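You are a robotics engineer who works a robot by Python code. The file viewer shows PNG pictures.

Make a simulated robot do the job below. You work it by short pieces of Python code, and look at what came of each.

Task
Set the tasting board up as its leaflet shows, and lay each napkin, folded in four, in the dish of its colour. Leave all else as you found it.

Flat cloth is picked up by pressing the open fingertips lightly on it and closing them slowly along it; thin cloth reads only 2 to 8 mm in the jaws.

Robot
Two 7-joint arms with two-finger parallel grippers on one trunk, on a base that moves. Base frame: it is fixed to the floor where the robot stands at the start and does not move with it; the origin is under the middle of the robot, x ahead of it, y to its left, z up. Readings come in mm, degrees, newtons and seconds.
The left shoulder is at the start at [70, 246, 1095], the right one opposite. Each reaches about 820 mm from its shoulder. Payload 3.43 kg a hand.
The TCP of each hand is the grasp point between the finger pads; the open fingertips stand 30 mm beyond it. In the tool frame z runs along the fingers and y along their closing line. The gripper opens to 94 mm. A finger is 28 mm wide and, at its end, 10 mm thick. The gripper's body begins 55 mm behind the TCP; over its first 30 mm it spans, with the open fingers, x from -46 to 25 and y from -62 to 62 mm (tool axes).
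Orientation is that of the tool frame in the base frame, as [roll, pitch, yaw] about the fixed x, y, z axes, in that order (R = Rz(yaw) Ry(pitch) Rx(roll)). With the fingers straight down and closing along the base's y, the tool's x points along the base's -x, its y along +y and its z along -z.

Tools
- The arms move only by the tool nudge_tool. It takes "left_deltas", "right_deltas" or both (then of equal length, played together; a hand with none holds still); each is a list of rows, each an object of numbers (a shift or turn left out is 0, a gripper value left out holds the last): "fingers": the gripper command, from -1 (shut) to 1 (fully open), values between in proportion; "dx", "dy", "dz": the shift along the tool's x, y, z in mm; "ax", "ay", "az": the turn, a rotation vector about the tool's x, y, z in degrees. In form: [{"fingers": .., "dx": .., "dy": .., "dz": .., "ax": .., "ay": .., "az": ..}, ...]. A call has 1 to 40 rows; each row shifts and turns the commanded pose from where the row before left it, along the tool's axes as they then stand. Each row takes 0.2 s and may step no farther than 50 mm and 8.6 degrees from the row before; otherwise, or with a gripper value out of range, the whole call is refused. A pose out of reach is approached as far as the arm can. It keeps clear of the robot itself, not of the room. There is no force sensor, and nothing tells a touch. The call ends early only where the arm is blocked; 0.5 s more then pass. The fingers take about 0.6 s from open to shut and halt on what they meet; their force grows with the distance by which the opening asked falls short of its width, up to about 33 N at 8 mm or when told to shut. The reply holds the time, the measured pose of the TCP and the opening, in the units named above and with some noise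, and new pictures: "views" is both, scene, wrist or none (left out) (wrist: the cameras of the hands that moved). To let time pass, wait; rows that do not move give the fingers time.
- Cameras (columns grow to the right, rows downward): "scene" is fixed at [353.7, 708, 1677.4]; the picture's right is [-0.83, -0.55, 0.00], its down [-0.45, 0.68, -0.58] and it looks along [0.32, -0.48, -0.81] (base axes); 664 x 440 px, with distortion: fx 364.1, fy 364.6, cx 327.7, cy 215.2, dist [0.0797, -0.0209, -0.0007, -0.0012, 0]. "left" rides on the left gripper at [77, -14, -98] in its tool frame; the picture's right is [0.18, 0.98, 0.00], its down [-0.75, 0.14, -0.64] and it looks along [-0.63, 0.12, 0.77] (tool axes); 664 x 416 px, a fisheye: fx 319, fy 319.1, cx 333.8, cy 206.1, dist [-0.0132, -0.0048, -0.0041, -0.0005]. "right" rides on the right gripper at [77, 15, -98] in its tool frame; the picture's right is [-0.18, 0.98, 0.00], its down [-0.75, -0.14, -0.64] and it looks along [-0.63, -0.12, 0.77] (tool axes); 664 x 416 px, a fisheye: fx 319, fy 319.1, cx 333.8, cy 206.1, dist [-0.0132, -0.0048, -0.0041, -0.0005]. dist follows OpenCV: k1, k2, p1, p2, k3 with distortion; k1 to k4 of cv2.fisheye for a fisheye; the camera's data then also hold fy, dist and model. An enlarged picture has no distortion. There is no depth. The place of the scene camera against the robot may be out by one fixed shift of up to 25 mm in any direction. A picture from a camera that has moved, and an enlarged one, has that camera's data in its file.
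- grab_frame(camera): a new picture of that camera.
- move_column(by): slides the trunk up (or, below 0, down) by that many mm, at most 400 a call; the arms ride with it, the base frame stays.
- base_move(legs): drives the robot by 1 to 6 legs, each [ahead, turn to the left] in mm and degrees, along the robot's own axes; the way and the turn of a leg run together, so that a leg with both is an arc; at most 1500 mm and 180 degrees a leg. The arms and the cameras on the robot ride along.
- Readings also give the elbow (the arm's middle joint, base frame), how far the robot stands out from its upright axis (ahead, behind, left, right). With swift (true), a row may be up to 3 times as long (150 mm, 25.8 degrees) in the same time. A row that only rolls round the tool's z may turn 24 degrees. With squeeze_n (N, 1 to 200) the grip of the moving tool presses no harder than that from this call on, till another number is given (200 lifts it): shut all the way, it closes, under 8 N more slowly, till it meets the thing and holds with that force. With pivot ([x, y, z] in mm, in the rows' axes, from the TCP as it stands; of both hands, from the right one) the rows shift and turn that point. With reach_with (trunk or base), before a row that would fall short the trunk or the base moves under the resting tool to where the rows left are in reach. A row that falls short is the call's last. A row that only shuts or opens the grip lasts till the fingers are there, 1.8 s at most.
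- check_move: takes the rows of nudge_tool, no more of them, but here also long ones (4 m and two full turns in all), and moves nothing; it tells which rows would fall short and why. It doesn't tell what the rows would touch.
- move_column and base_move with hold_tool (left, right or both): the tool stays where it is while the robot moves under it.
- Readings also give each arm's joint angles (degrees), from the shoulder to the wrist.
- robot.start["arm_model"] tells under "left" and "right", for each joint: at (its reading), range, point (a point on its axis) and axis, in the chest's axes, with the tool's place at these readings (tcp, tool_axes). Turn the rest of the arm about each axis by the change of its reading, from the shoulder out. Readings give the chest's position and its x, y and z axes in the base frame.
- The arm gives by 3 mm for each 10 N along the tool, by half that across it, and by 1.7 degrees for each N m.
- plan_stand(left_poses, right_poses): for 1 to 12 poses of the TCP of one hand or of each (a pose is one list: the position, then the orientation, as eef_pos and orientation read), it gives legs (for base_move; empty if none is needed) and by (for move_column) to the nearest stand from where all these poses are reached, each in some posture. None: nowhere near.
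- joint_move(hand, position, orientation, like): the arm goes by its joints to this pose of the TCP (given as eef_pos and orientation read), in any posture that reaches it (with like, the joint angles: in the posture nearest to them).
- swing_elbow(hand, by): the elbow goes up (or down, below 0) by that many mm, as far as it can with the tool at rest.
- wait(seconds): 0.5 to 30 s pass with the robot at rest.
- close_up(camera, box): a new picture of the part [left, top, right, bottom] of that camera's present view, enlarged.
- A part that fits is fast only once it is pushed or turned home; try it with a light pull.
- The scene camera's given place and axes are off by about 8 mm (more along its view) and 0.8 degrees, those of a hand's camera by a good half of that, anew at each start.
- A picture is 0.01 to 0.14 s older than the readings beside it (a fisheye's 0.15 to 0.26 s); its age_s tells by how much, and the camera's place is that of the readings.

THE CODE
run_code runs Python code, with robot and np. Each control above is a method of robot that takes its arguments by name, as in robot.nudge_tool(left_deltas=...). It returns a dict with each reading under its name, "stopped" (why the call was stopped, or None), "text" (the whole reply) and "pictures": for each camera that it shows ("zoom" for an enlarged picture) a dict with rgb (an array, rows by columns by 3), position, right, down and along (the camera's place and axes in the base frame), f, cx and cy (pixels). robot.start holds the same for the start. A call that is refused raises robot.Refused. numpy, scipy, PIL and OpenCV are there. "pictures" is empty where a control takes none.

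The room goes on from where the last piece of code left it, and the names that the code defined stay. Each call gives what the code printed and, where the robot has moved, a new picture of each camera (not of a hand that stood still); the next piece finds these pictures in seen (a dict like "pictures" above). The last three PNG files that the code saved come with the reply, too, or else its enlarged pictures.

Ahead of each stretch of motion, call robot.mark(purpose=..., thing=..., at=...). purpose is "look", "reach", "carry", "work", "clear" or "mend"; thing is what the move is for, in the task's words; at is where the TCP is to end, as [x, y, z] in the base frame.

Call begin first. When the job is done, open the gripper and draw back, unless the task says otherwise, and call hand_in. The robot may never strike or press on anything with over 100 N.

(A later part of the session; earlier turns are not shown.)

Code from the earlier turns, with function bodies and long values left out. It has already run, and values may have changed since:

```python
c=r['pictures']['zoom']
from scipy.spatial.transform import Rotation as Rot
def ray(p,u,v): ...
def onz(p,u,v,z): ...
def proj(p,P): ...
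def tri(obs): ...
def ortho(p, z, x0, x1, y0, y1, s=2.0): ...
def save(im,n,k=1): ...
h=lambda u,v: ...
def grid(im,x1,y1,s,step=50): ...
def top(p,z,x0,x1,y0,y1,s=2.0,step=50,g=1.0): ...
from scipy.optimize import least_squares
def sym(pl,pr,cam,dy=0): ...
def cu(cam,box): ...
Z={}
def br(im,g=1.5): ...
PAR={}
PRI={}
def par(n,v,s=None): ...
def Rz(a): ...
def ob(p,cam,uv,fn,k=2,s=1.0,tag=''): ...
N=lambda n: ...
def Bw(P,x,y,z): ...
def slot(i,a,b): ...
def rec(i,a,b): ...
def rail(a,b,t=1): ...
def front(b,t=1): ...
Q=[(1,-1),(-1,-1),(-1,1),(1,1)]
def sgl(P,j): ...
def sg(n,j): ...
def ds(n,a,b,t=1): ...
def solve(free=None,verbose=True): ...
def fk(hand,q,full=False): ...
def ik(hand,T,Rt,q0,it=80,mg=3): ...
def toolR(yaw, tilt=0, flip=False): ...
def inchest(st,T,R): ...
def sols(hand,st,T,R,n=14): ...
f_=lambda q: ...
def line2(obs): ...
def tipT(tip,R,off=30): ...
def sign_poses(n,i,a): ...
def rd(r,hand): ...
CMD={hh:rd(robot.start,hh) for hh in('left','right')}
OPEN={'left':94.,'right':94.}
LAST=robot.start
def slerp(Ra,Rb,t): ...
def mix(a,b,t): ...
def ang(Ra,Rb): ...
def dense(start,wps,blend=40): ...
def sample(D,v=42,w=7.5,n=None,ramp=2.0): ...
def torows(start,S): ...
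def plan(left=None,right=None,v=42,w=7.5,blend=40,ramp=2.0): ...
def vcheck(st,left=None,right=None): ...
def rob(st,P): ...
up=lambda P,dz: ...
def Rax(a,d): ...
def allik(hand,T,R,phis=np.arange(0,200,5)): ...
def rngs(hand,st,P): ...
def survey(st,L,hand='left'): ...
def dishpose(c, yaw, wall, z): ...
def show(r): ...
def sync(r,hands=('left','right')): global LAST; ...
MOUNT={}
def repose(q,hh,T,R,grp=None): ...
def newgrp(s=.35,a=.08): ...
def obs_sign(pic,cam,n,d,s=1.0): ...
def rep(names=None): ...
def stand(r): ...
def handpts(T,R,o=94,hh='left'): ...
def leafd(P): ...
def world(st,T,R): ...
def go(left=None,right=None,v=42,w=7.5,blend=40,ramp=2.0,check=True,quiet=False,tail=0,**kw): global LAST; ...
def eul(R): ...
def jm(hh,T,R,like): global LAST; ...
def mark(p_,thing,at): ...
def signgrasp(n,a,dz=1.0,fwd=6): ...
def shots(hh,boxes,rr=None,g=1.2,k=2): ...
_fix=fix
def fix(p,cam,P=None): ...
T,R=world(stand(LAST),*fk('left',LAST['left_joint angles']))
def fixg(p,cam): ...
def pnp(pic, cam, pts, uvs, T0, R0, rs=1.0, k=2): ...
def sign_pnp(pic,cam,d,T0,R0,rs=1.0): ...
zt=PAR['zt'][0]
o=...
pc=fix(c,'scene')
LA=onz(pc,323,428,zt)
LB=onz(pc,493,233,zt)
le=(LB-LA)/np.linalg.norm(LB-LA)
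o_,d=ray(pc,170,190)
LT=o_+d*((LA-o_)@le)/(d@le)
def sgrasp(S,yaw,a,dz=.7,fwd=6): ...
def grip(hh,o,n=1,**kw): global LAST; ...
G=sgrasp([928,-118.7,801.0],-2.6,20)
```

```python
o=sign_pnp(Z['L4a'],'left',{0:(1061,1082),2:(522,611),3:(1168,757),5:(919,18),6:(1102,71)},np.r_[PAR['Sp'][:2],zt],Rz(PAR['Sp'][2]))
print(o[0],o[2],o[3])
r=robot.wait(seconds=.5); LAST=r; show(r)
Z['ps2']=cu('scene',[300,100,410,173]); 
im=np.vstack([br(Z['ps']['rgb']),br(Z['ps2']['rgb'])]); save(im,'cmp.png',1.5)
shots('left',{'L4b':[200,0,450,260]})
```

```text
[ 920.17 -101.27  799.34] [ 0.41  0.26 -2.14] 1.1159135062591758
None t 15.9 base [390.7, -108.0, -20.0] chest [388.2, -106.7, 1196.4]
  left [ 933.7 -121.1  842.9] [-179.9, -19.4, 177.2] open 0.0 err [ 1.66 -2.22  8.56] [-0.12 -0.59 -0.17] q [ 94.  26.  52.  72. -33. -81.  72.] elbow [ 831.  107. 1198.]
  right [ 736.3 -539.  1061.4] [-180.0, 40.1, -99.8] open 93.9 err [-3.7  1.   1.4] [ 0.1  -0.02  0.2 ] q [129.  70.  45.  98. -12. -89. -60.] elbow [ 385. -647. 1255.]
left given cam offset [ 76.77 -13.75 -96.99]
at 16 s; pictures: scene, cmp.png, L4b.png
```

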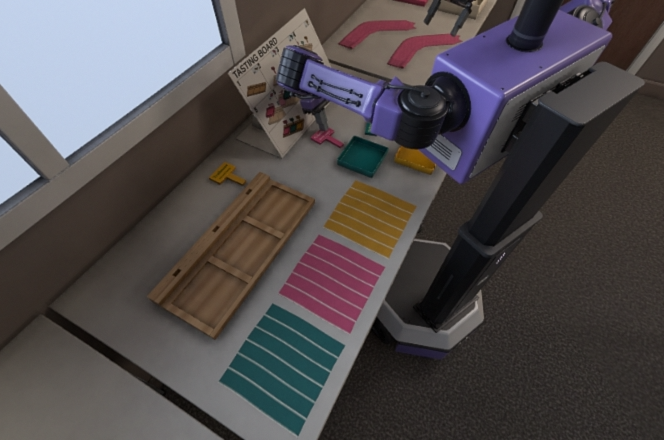

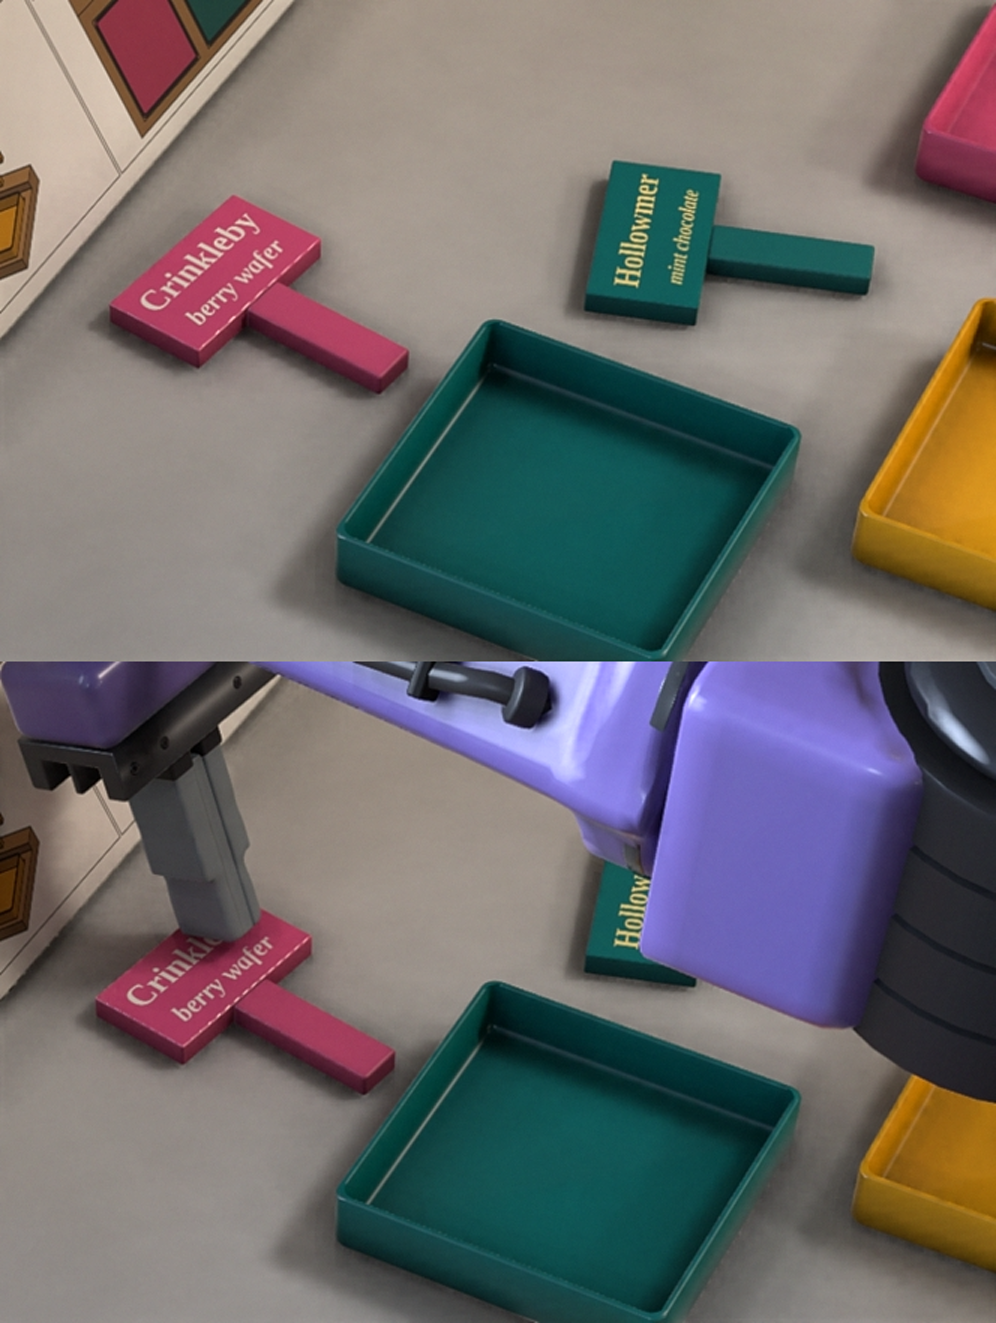

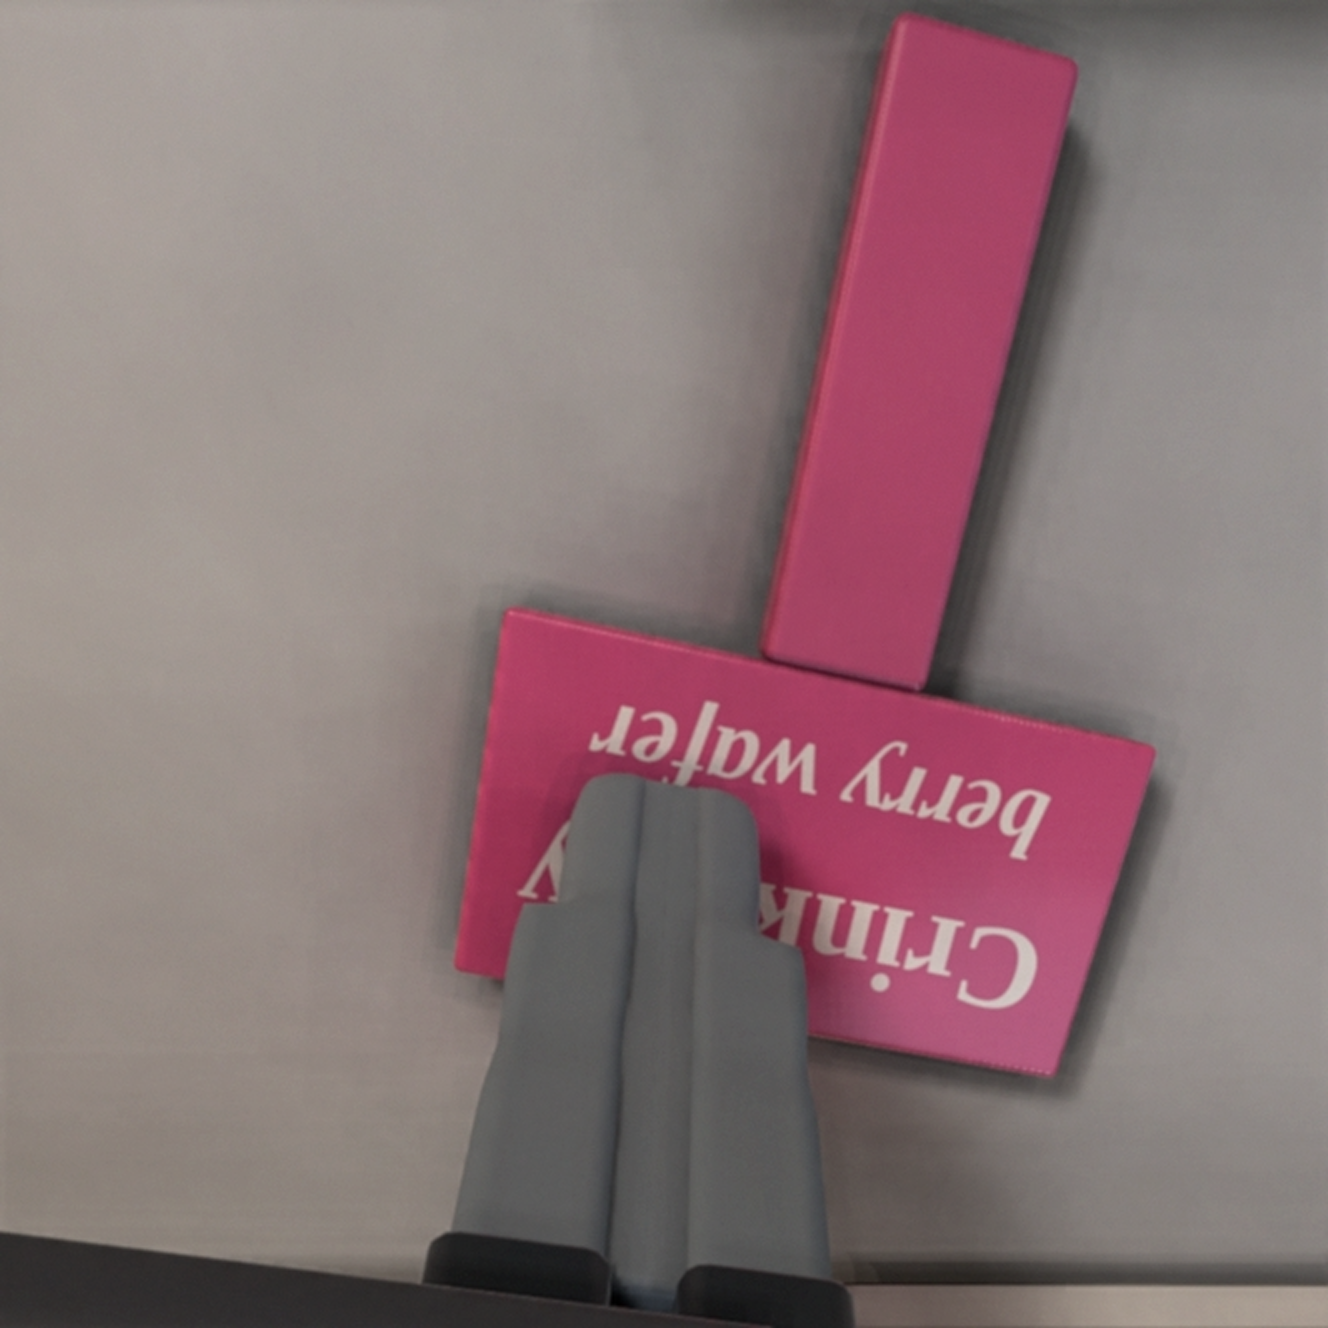

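```python
o=sign_pnp(Z['L4b'],'left',{0:(1054,1077),1:(454,967),2:(504,606),3:(1156,746),5:(896,11),6:(1079,61)},np.r_[PAR['Sp'][:2],zt],Rz(PAR['Sp'][2]))
print(o[0],o[2],o[3]); yw=PAR['Sp'][2]+o[2][2]
G=sgrasp([o[0][0],o[0][1],801],yw,20)
mark('mend','pink sign',G[0])
r=go(left=[(CMD['left'][0]+[0,0,20],None,0),(G[0]+[0,0,20],G[1],94)],v=12,blend=4,tail=2)
shots('left',{'L5a':[200,0,450,260]})
```

```text
[ 919.73 -102.94  799.87] [ 0.2  -0.57 -1.63] 1.1966188625449377
8 rows
None t 17.6 base [390.7, -108.0, -20.0] chest [392.0, -106.7, 1196.9]
  left [ 923.4 -104.8  855.1] [-179.9, -20.0, 175.8] open 94.1 err [-0.37 -1.57  0.76] [-0.09  0.01 -0.06] q [ 97.  30.  50.  79. -34. -81.  72.] elbow [ 829.  124. 1213.]
  right [ 736.8 -539.9 1060.5] [180.0, 39.9, -99.9] open 93.9 err [-3.2  0.1  0.5] [-0.1   0.02  0.1 ] q [129.  70.  45.  98. -12. -89. -60.] elbow [ 385. -647. 1255.]
left given cam offset [ 79.03 -13.81 -97.21]
at 18 s; pictures: scene, left, L5a.png
```

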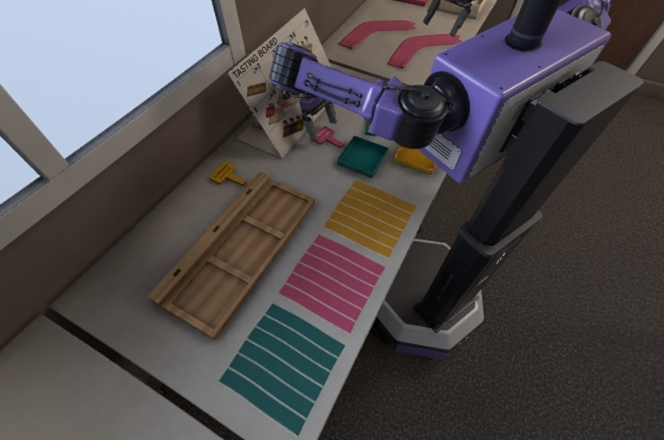

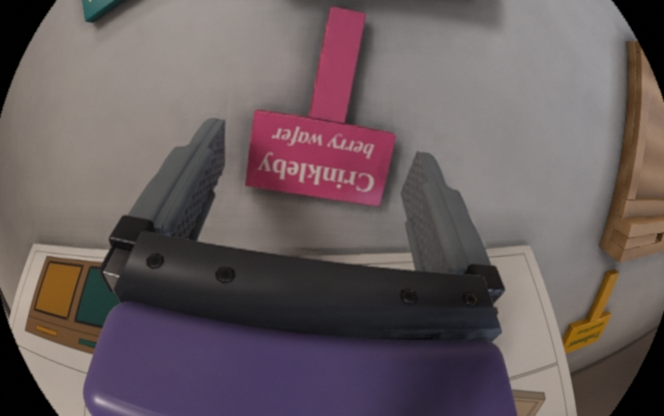

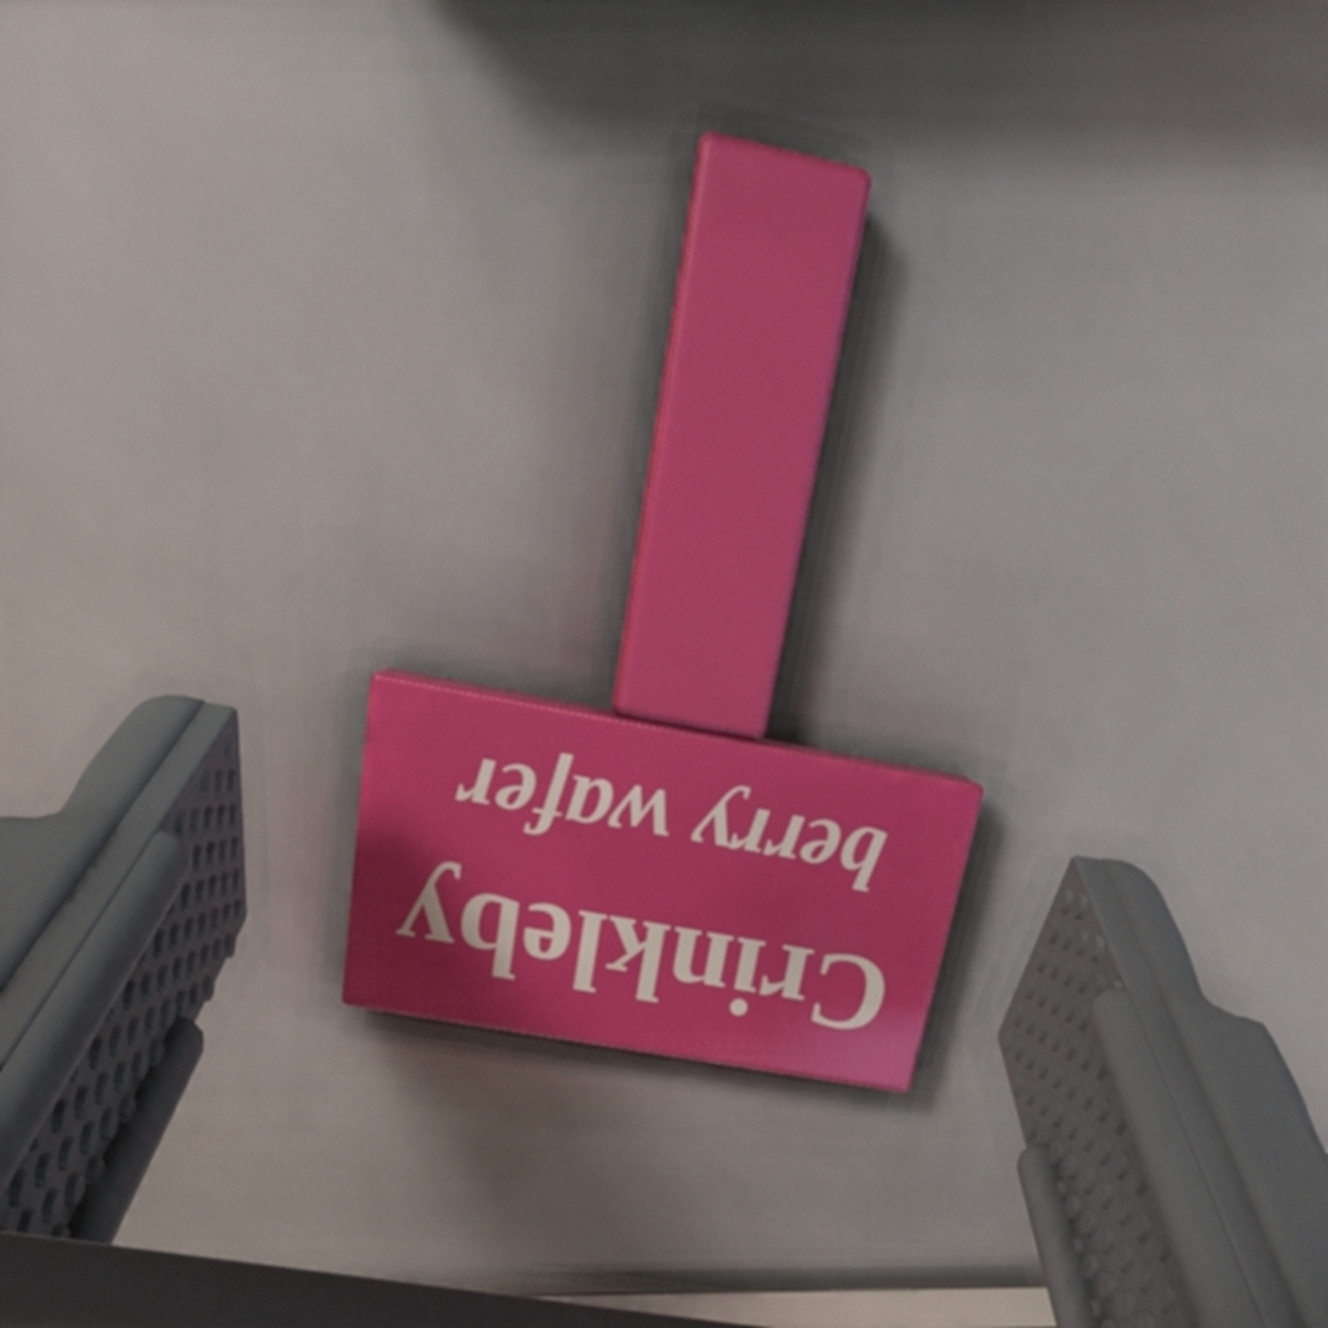

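```python
o=sign_pnp(Z['L5a'],'left',{0:(909,1093),1:(341,1002),2:(371,676),3:(984,786),5:(699,131),6:(873,172)},np.r_[o[0][:2],zt],Rz(yw))
T,R=rd(LAST,'left'); print(o[0],o[2],o[3],'in tool',R.T@(o[0]-T))
def resync(hh):
    CMD[hh]=rd(LAST,hh)
resync('left'); yw+=o[2][2]
G=sgrasp([o[0][0],o[0][1],800.8],yw,20); print(G[0]-T)
mark('reach','pink sign',G[0])
r=go(left=[(G[0]+[0,0,14],G[1]),G],v=7,blend=2)
shots('right',{'R5a':[265,95,345,175]},g=1.6)
```

```text
[ 918.51 -102.7   799.99] [ 0.26 -0.04 -0.2 ] 1.8755240095653676 in tool [-14.12   1.83  53.5 ]
[ -0.85   1.79 -20.96]
5 rows
None t 19.0 base [390.7, -108.0, -20.0] chest [392.0, -106.6, 1197.0]
  left [ 923.7 -102.1  833.1] [-179.9, -20.0, 175.8] open 94.1 err [ 1.15  0.91 -1.04] [-0.09  0.01  0.14] q [ 95.  28.  50.  76. -34. -79.  70.] elbow [ 830.  122. 1202.]
  right [ 736.8 -539.8 1060.5] [180.0, 39.9, -99.9] open 93.9 err [-3.2  0.2  0.5] [-0.1   0.02  0.1 ] q [129.  70.  45.  98. -12. -89. -60.] elbow [ 385. -647. 1255.]
right given cam offset [ 76.55  13.12 -96.85]
at 19 s; pictures: scene, left, R5a.png
```

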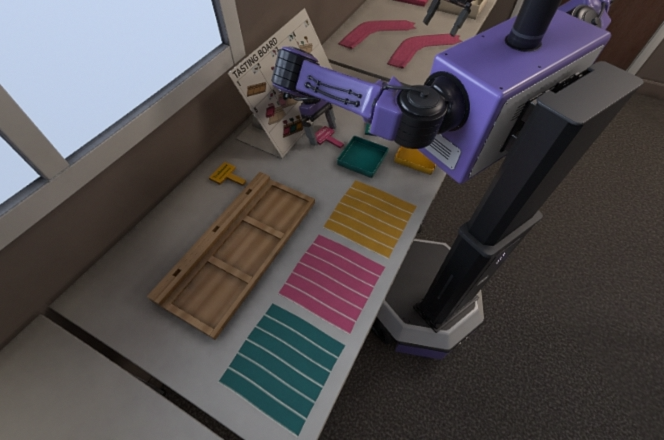

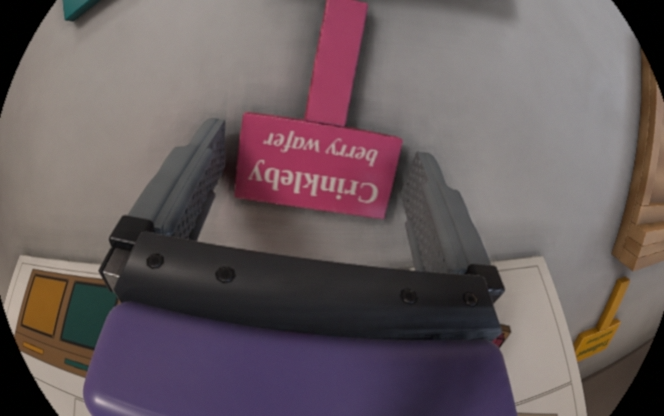

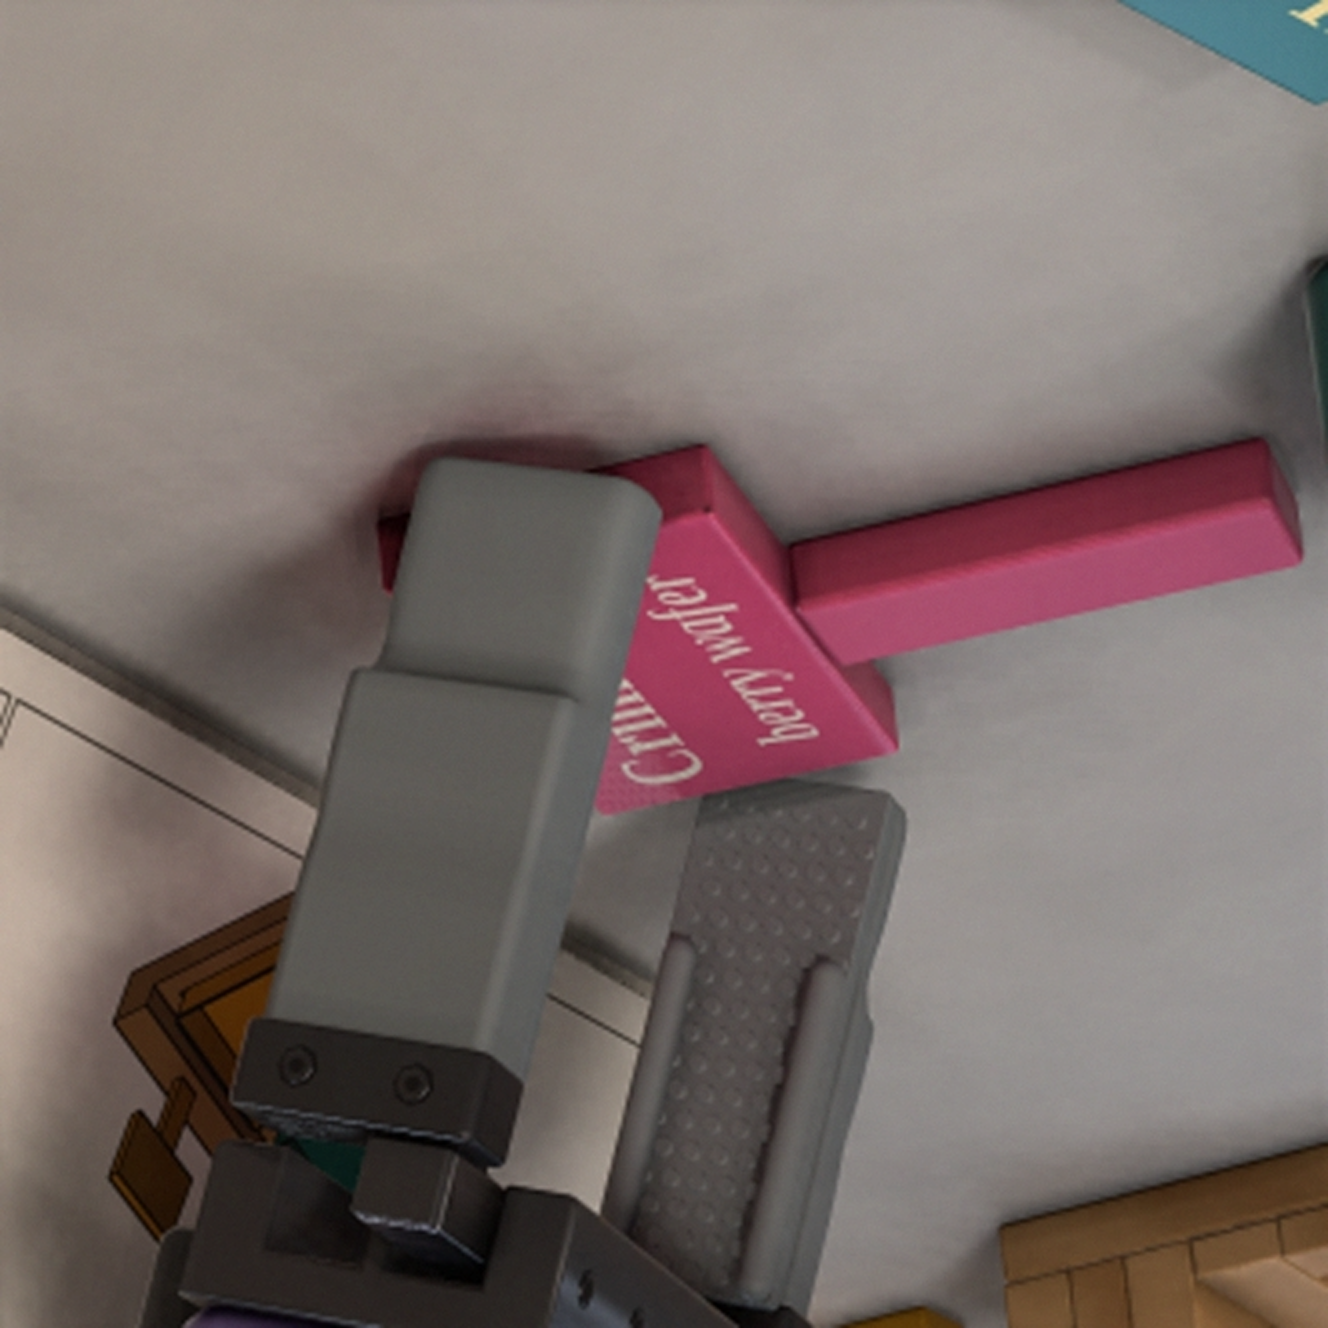

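```python
CMD['left']=(CMD['left'][0]+[.37,1.57,-.76],CMD['left'][1])
r=grip('left',0)
```

```text
None t 20.0 base [390.7, -108.0, -20.0] chest [392.0, -106.6, 1196.9]
  left [ 923.7 -102.3  833.1] [-180.0, -20.0, 175.9] open 78.9 err [ 0.78 -0.86 -0.28] [-0.    0.    0.21] q [ 95.  28.  50.  76. -34. -79.  70.] elbow [ 831.  121. 1201.]
  right [ 736.8 -539.8 1060.4] [180.0, 39.9, -99.9] open 93.9 err [-3.2  0.2  0.4] [-0.1   0.02  0.1 ] q [129.  70.  45.  98. -12. -89. -60.] elbow [ 385. -647. 1255.]
at 20 s; pictures: scene, left
```

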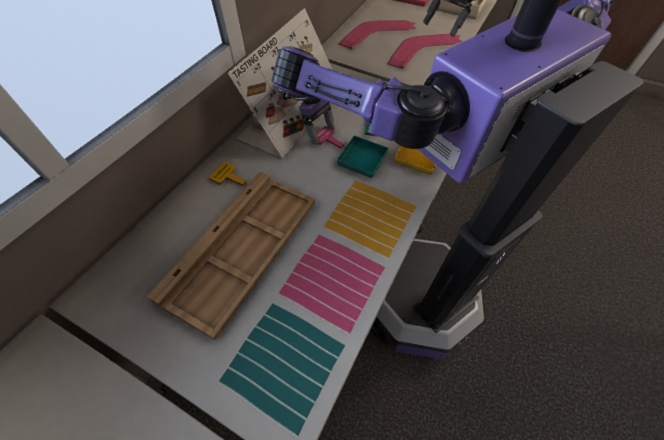

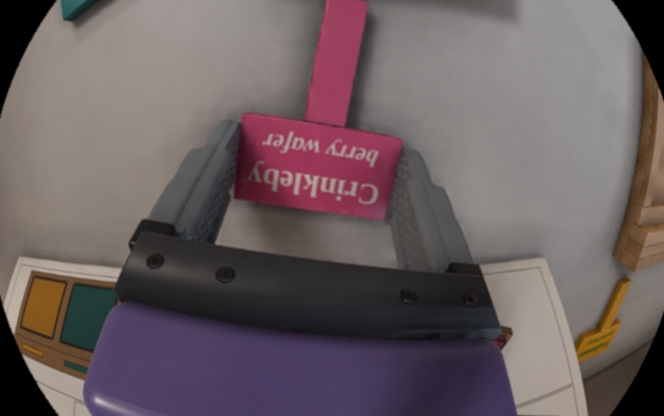

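```python
shots('left',{'L6a':[200,0,450,230]})
Tg,Rg=rd(LAST,'left'); HOLD=(Rg.T@(np.array([918.5,-102.5,800.0])-Tg),Rg.T@Rz(yw))   # sign in the tool frame
print(HOLD[0])
Rup=Rz(PAR['B'][2])@Rax([0,1,0],-90)
def tipl(): return np.array([-PAR['sd'][4],0,PAR['sd'][2]/2])
def for_tip(P,Rs=None):
    Rs=Rup if Rs is None else Rs; R=Rs@HOLD[1].T
    return np.array(P,float)-R@(HOLD[0]+HOLD[1]@tipl()),R
s1=slot(1,0,0)(PAR); A1=for_tip(s1+[0,0,25]); print(s1,A1[0],eul(A1[1]))
T0,R0=CMD['left']
WP=[(T0+[-8,0,75],R0),(np.array([890,200,985.]),slerp(R0,A1[1],.5)),(A1[0]+[0,0,35],A1[1]),A1]
PL=plan(left=WP,blend=60); print(len(PL['left']),robot.check_move(left_deltas=torows(CMD['left'],PL['left']))['text'])
for T,R,_ in PL['left'][::2]:
    tip=T+R@(HOLD[0]+HOLD[1]@tipl()); H=handpts(T,R); print(T,'tip',tip,round(leafd(H)),round(H[:,2].min()))
```

```text
left given cam offset [ 77.5  -14.69 -96.41]
[-6.46 -0.57 32.87]
[910.68 552.28 833.01] [882.03 550.09 948.5 ] [-179.38542733528618, 69.9989406261471, -173.87702057450755]
20 every row is in reach
[ 921.41 -101.44  847.54] tip [831.15 -94.89 818.81] 33 815
[913.08 -74.36 911.49] tip [825.04 -68.34 876.47] 75 878
[906.28   3.04 934.93] tip [826.95   7.64 882.97] 93 903
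[899.78  81.64 954.91] tip [832.62  85.03 887.89] 110 922
[893.37 160.34 974.52] tip [841.18 162.79 895.24] 125 940
[889.16 240.88 984.43] tip [853.31 242.72 896.53] 172 950
[887.22 322.21 984.48] tip [867.95 323.76 891.52] 236 951
[885.37 403.56 984.13] tip [883.28 405.08 889.22] 308 953
[883.52 484.9  983.78] tip [898.68 486.68 890.07] 385 953
[882.03 550.09 962.74] tip [910.68 552.28 872.25] 445 911
at 20 s; pictures: scene, L6a.png
```

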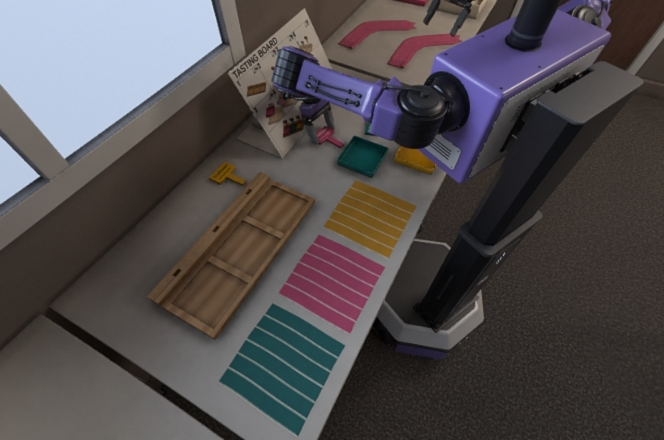

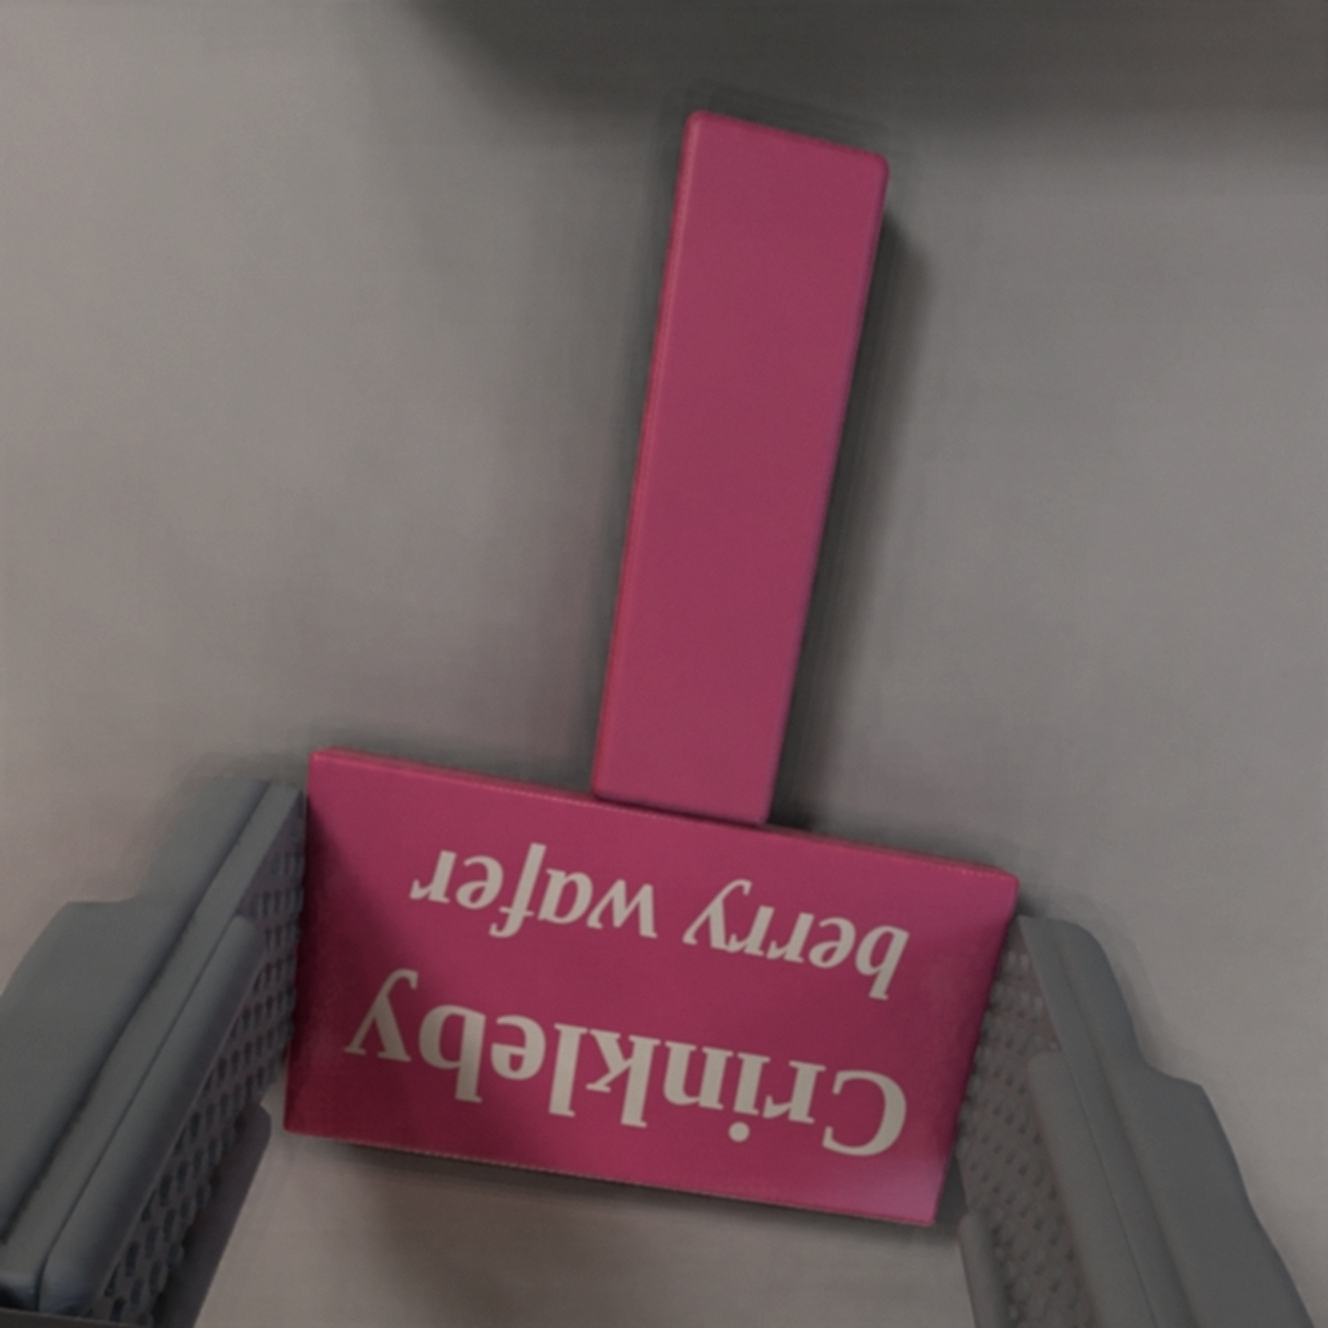

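```python
o=sign_pnp(Z['L6a'],'left',{0:(934,1226),1:(284,1130),2:(309,754),3:(1020,880),5:(687,108),6:(893,158)},np.r_[918.5,-102.5,zt],Rz(yw))
print(o[0],o[2],o[3])
WP[0]=(T0+[-3,0,75],R0)
mark('carry','pink sign',for_tip(s1+[0,0,-22])[0]); r=go(left=WP,blend=60,tail=2)
shots('left',{'L7a':[200,0,450,230]}); shots('right',{'R7a':[335,170,395,230]},g=1.6)
```

```text
[ 918.77 -102.03  799.78] [0.2  0.26 0.33] 2.0216232552581346
22 rows
None t 24.5 base [390.7, -108.0, -20.0] chest [391.3, -107.0, 1201.7]
  left [881.7 549.8 950.8] [-179.5, 70.0, -174.0] open 78.9 err [-0.33 -0.29  2.3 ] [ 0.04  0.   -0.02] q [121. 144.  63.  86. -45. -31. -60.] elbow [ 433.  344. 1074.]
  right [ 737.  -539.5 1060.5] [180.0, 39.9, -99.9] open 93.9 err [-3.   0.5  0.5] [-0.1   0.02  0.1 ] q [128.  70.  45.  98. -12. -88. -61.] elbow [ 384. -644. 1260.]
left given cam offset [ 76.72 -15.37 -97.8 ]
right given cam offset [ 76.49  13.23 -96.8 ]
at 25 s; pictures: scene, left, L7a.png, R7a.png
```

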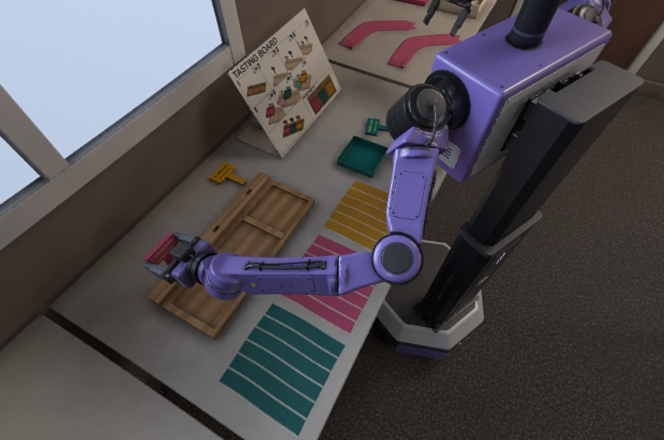

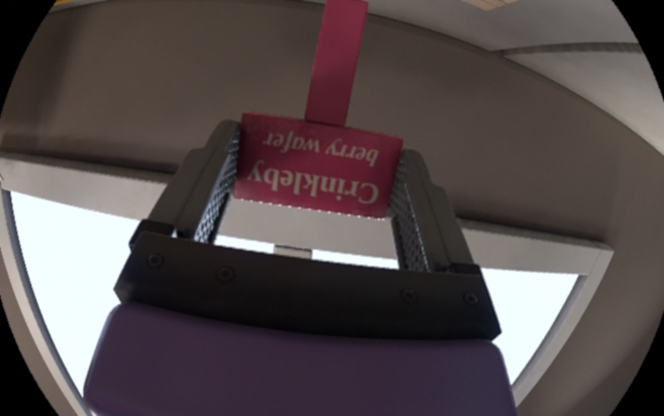

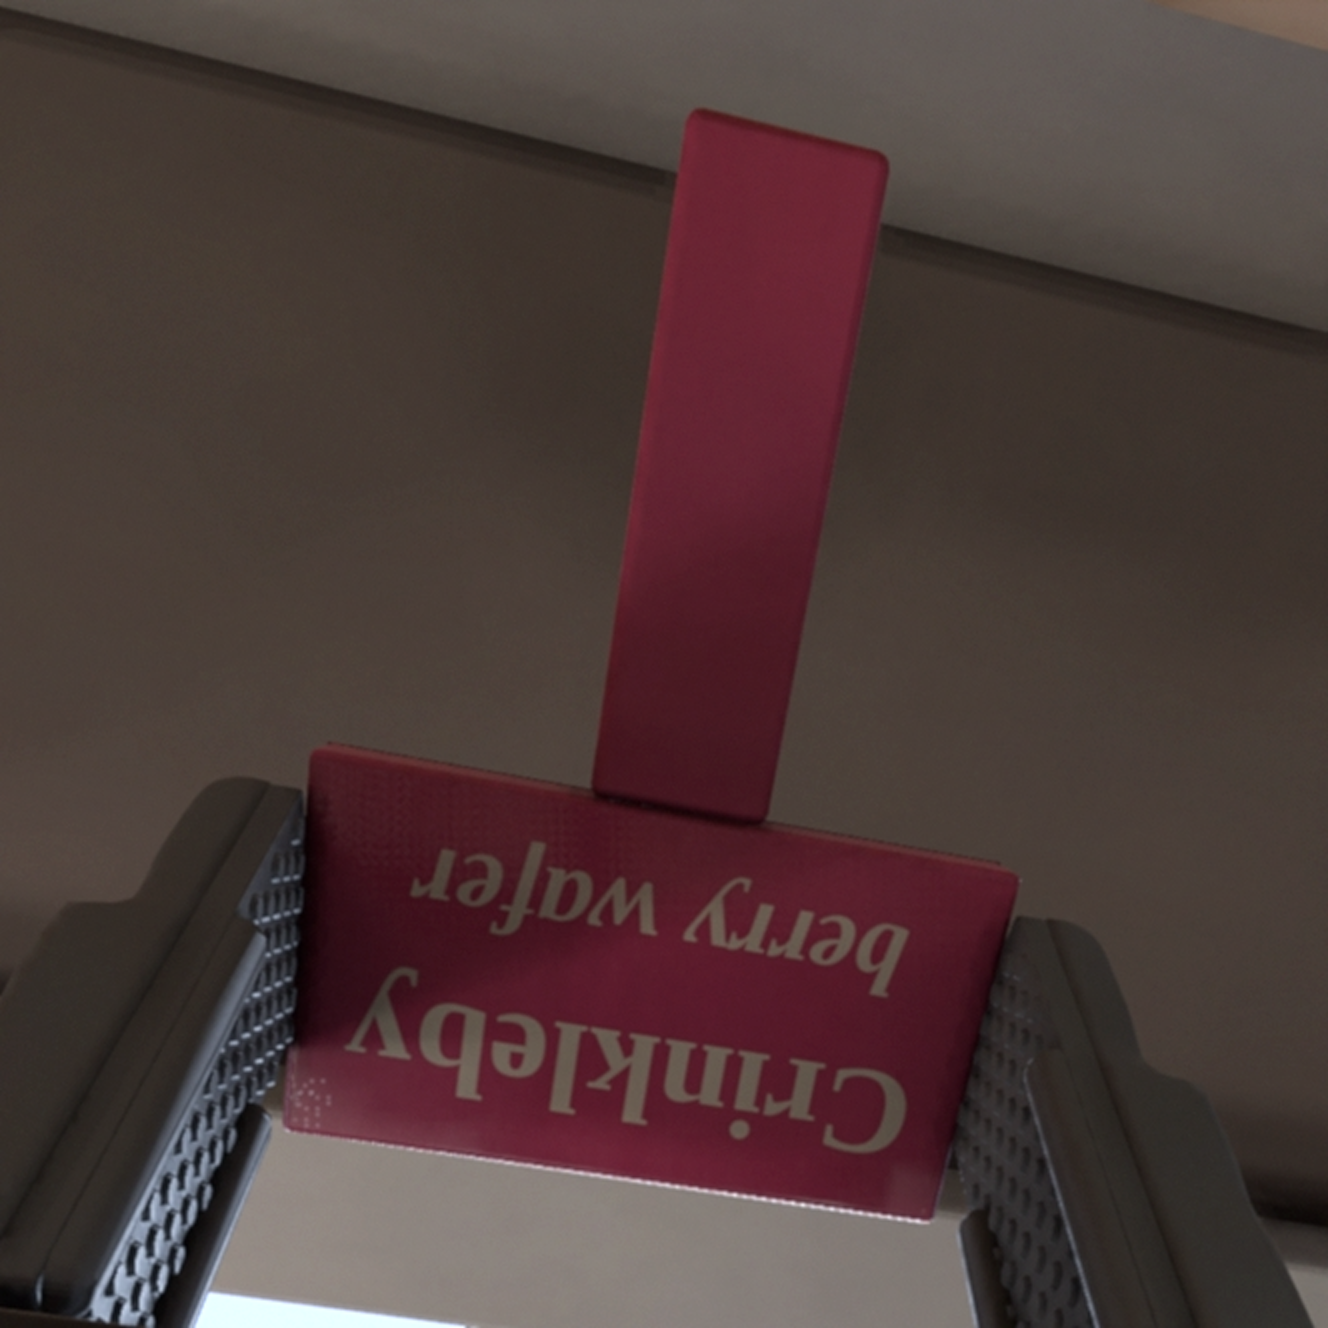

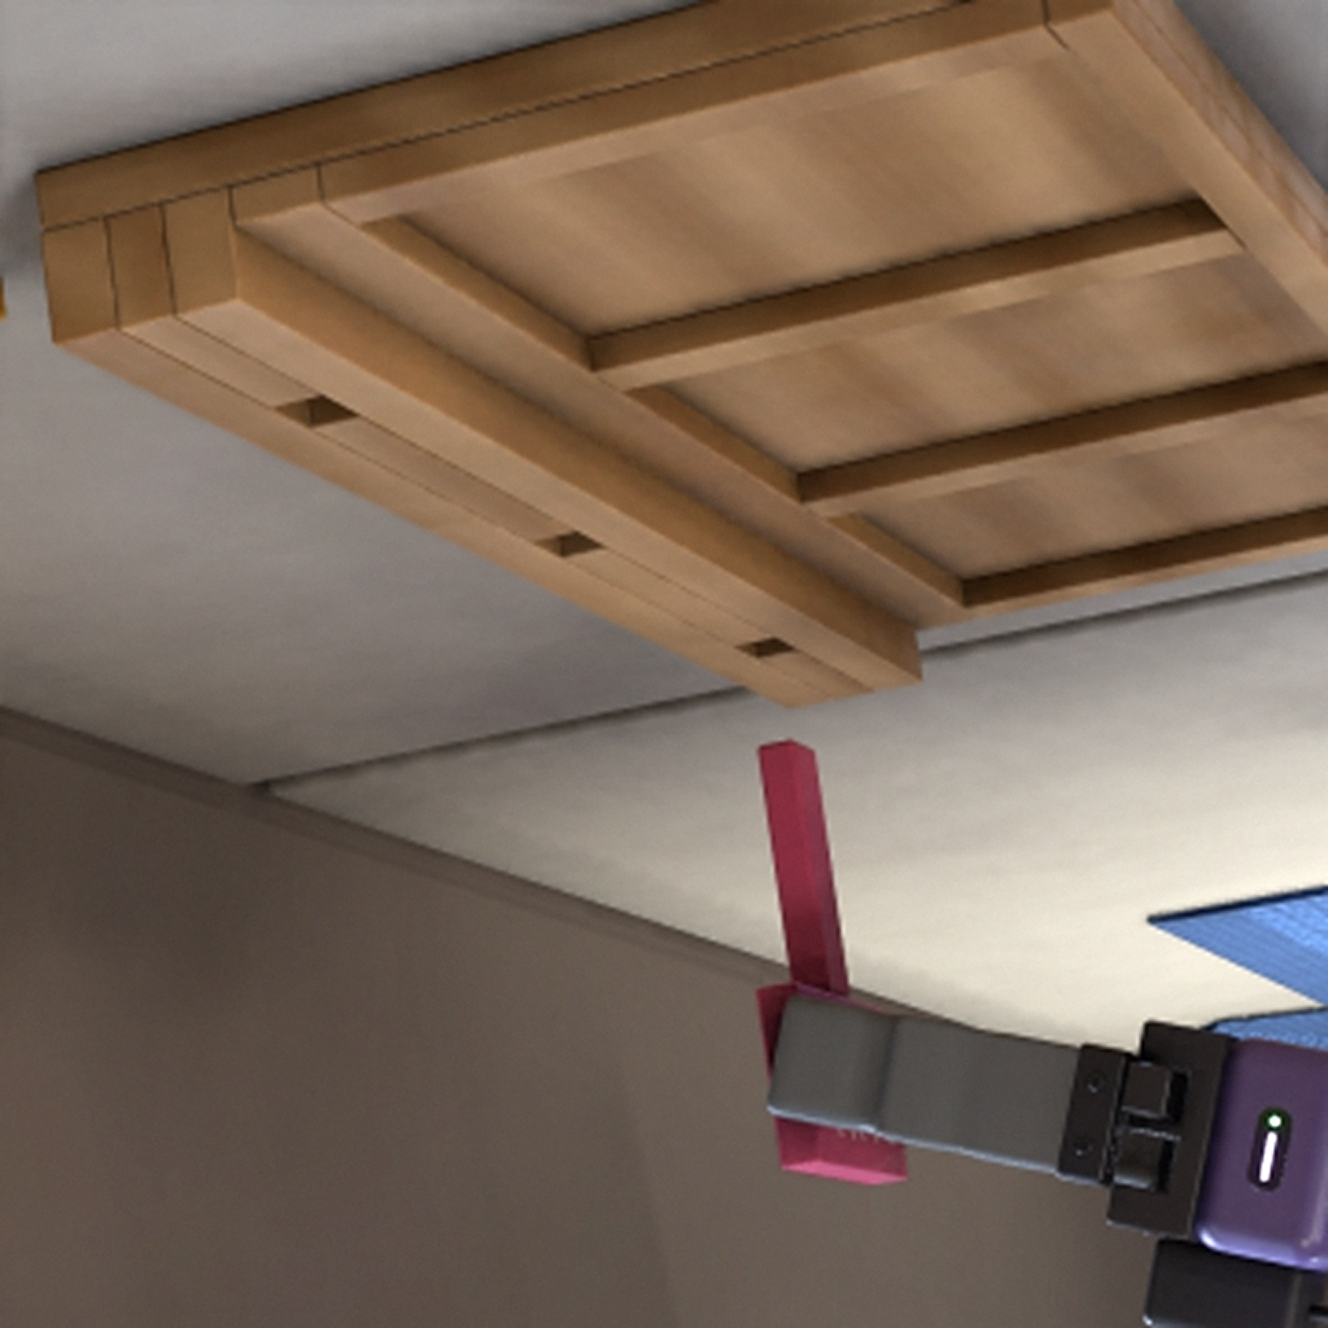

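```python
shots('left',{'L7b':[200,0,520,40]},g=1.6); print({k:v for k,v in Z['L7b'].items() if k in('f','cx','cy')})
print(proj(fix(Z['L7b'],'left'),[slot(1,*q)(PAR) for q in Q])*2+.5)
print(proj(fix(Z['R7a'],'right'),[slot(1,*q)(PAR) for q in Q])*2+.5)
Z['s7']=cu('scene',[125,215,235,300]); save(br(Z['s7']['rgb']),'s7.png',2)
```

```text
left given cam offset [ 76.72 -15.37 -97.8 ]
{'f': 490.0, 'cx': 263.0, 'cy': 695.2}
[[533.91 388.31]
 [540.28 332.92]
 [715.75 383.27]
 [695.71 433.58]]
[[727.12 639.12]
 [767.87 630.88]
 [792.36 643.97]
 [752.17 652.05]]
at 25 s; pictures: L7b.png, s7.png
```

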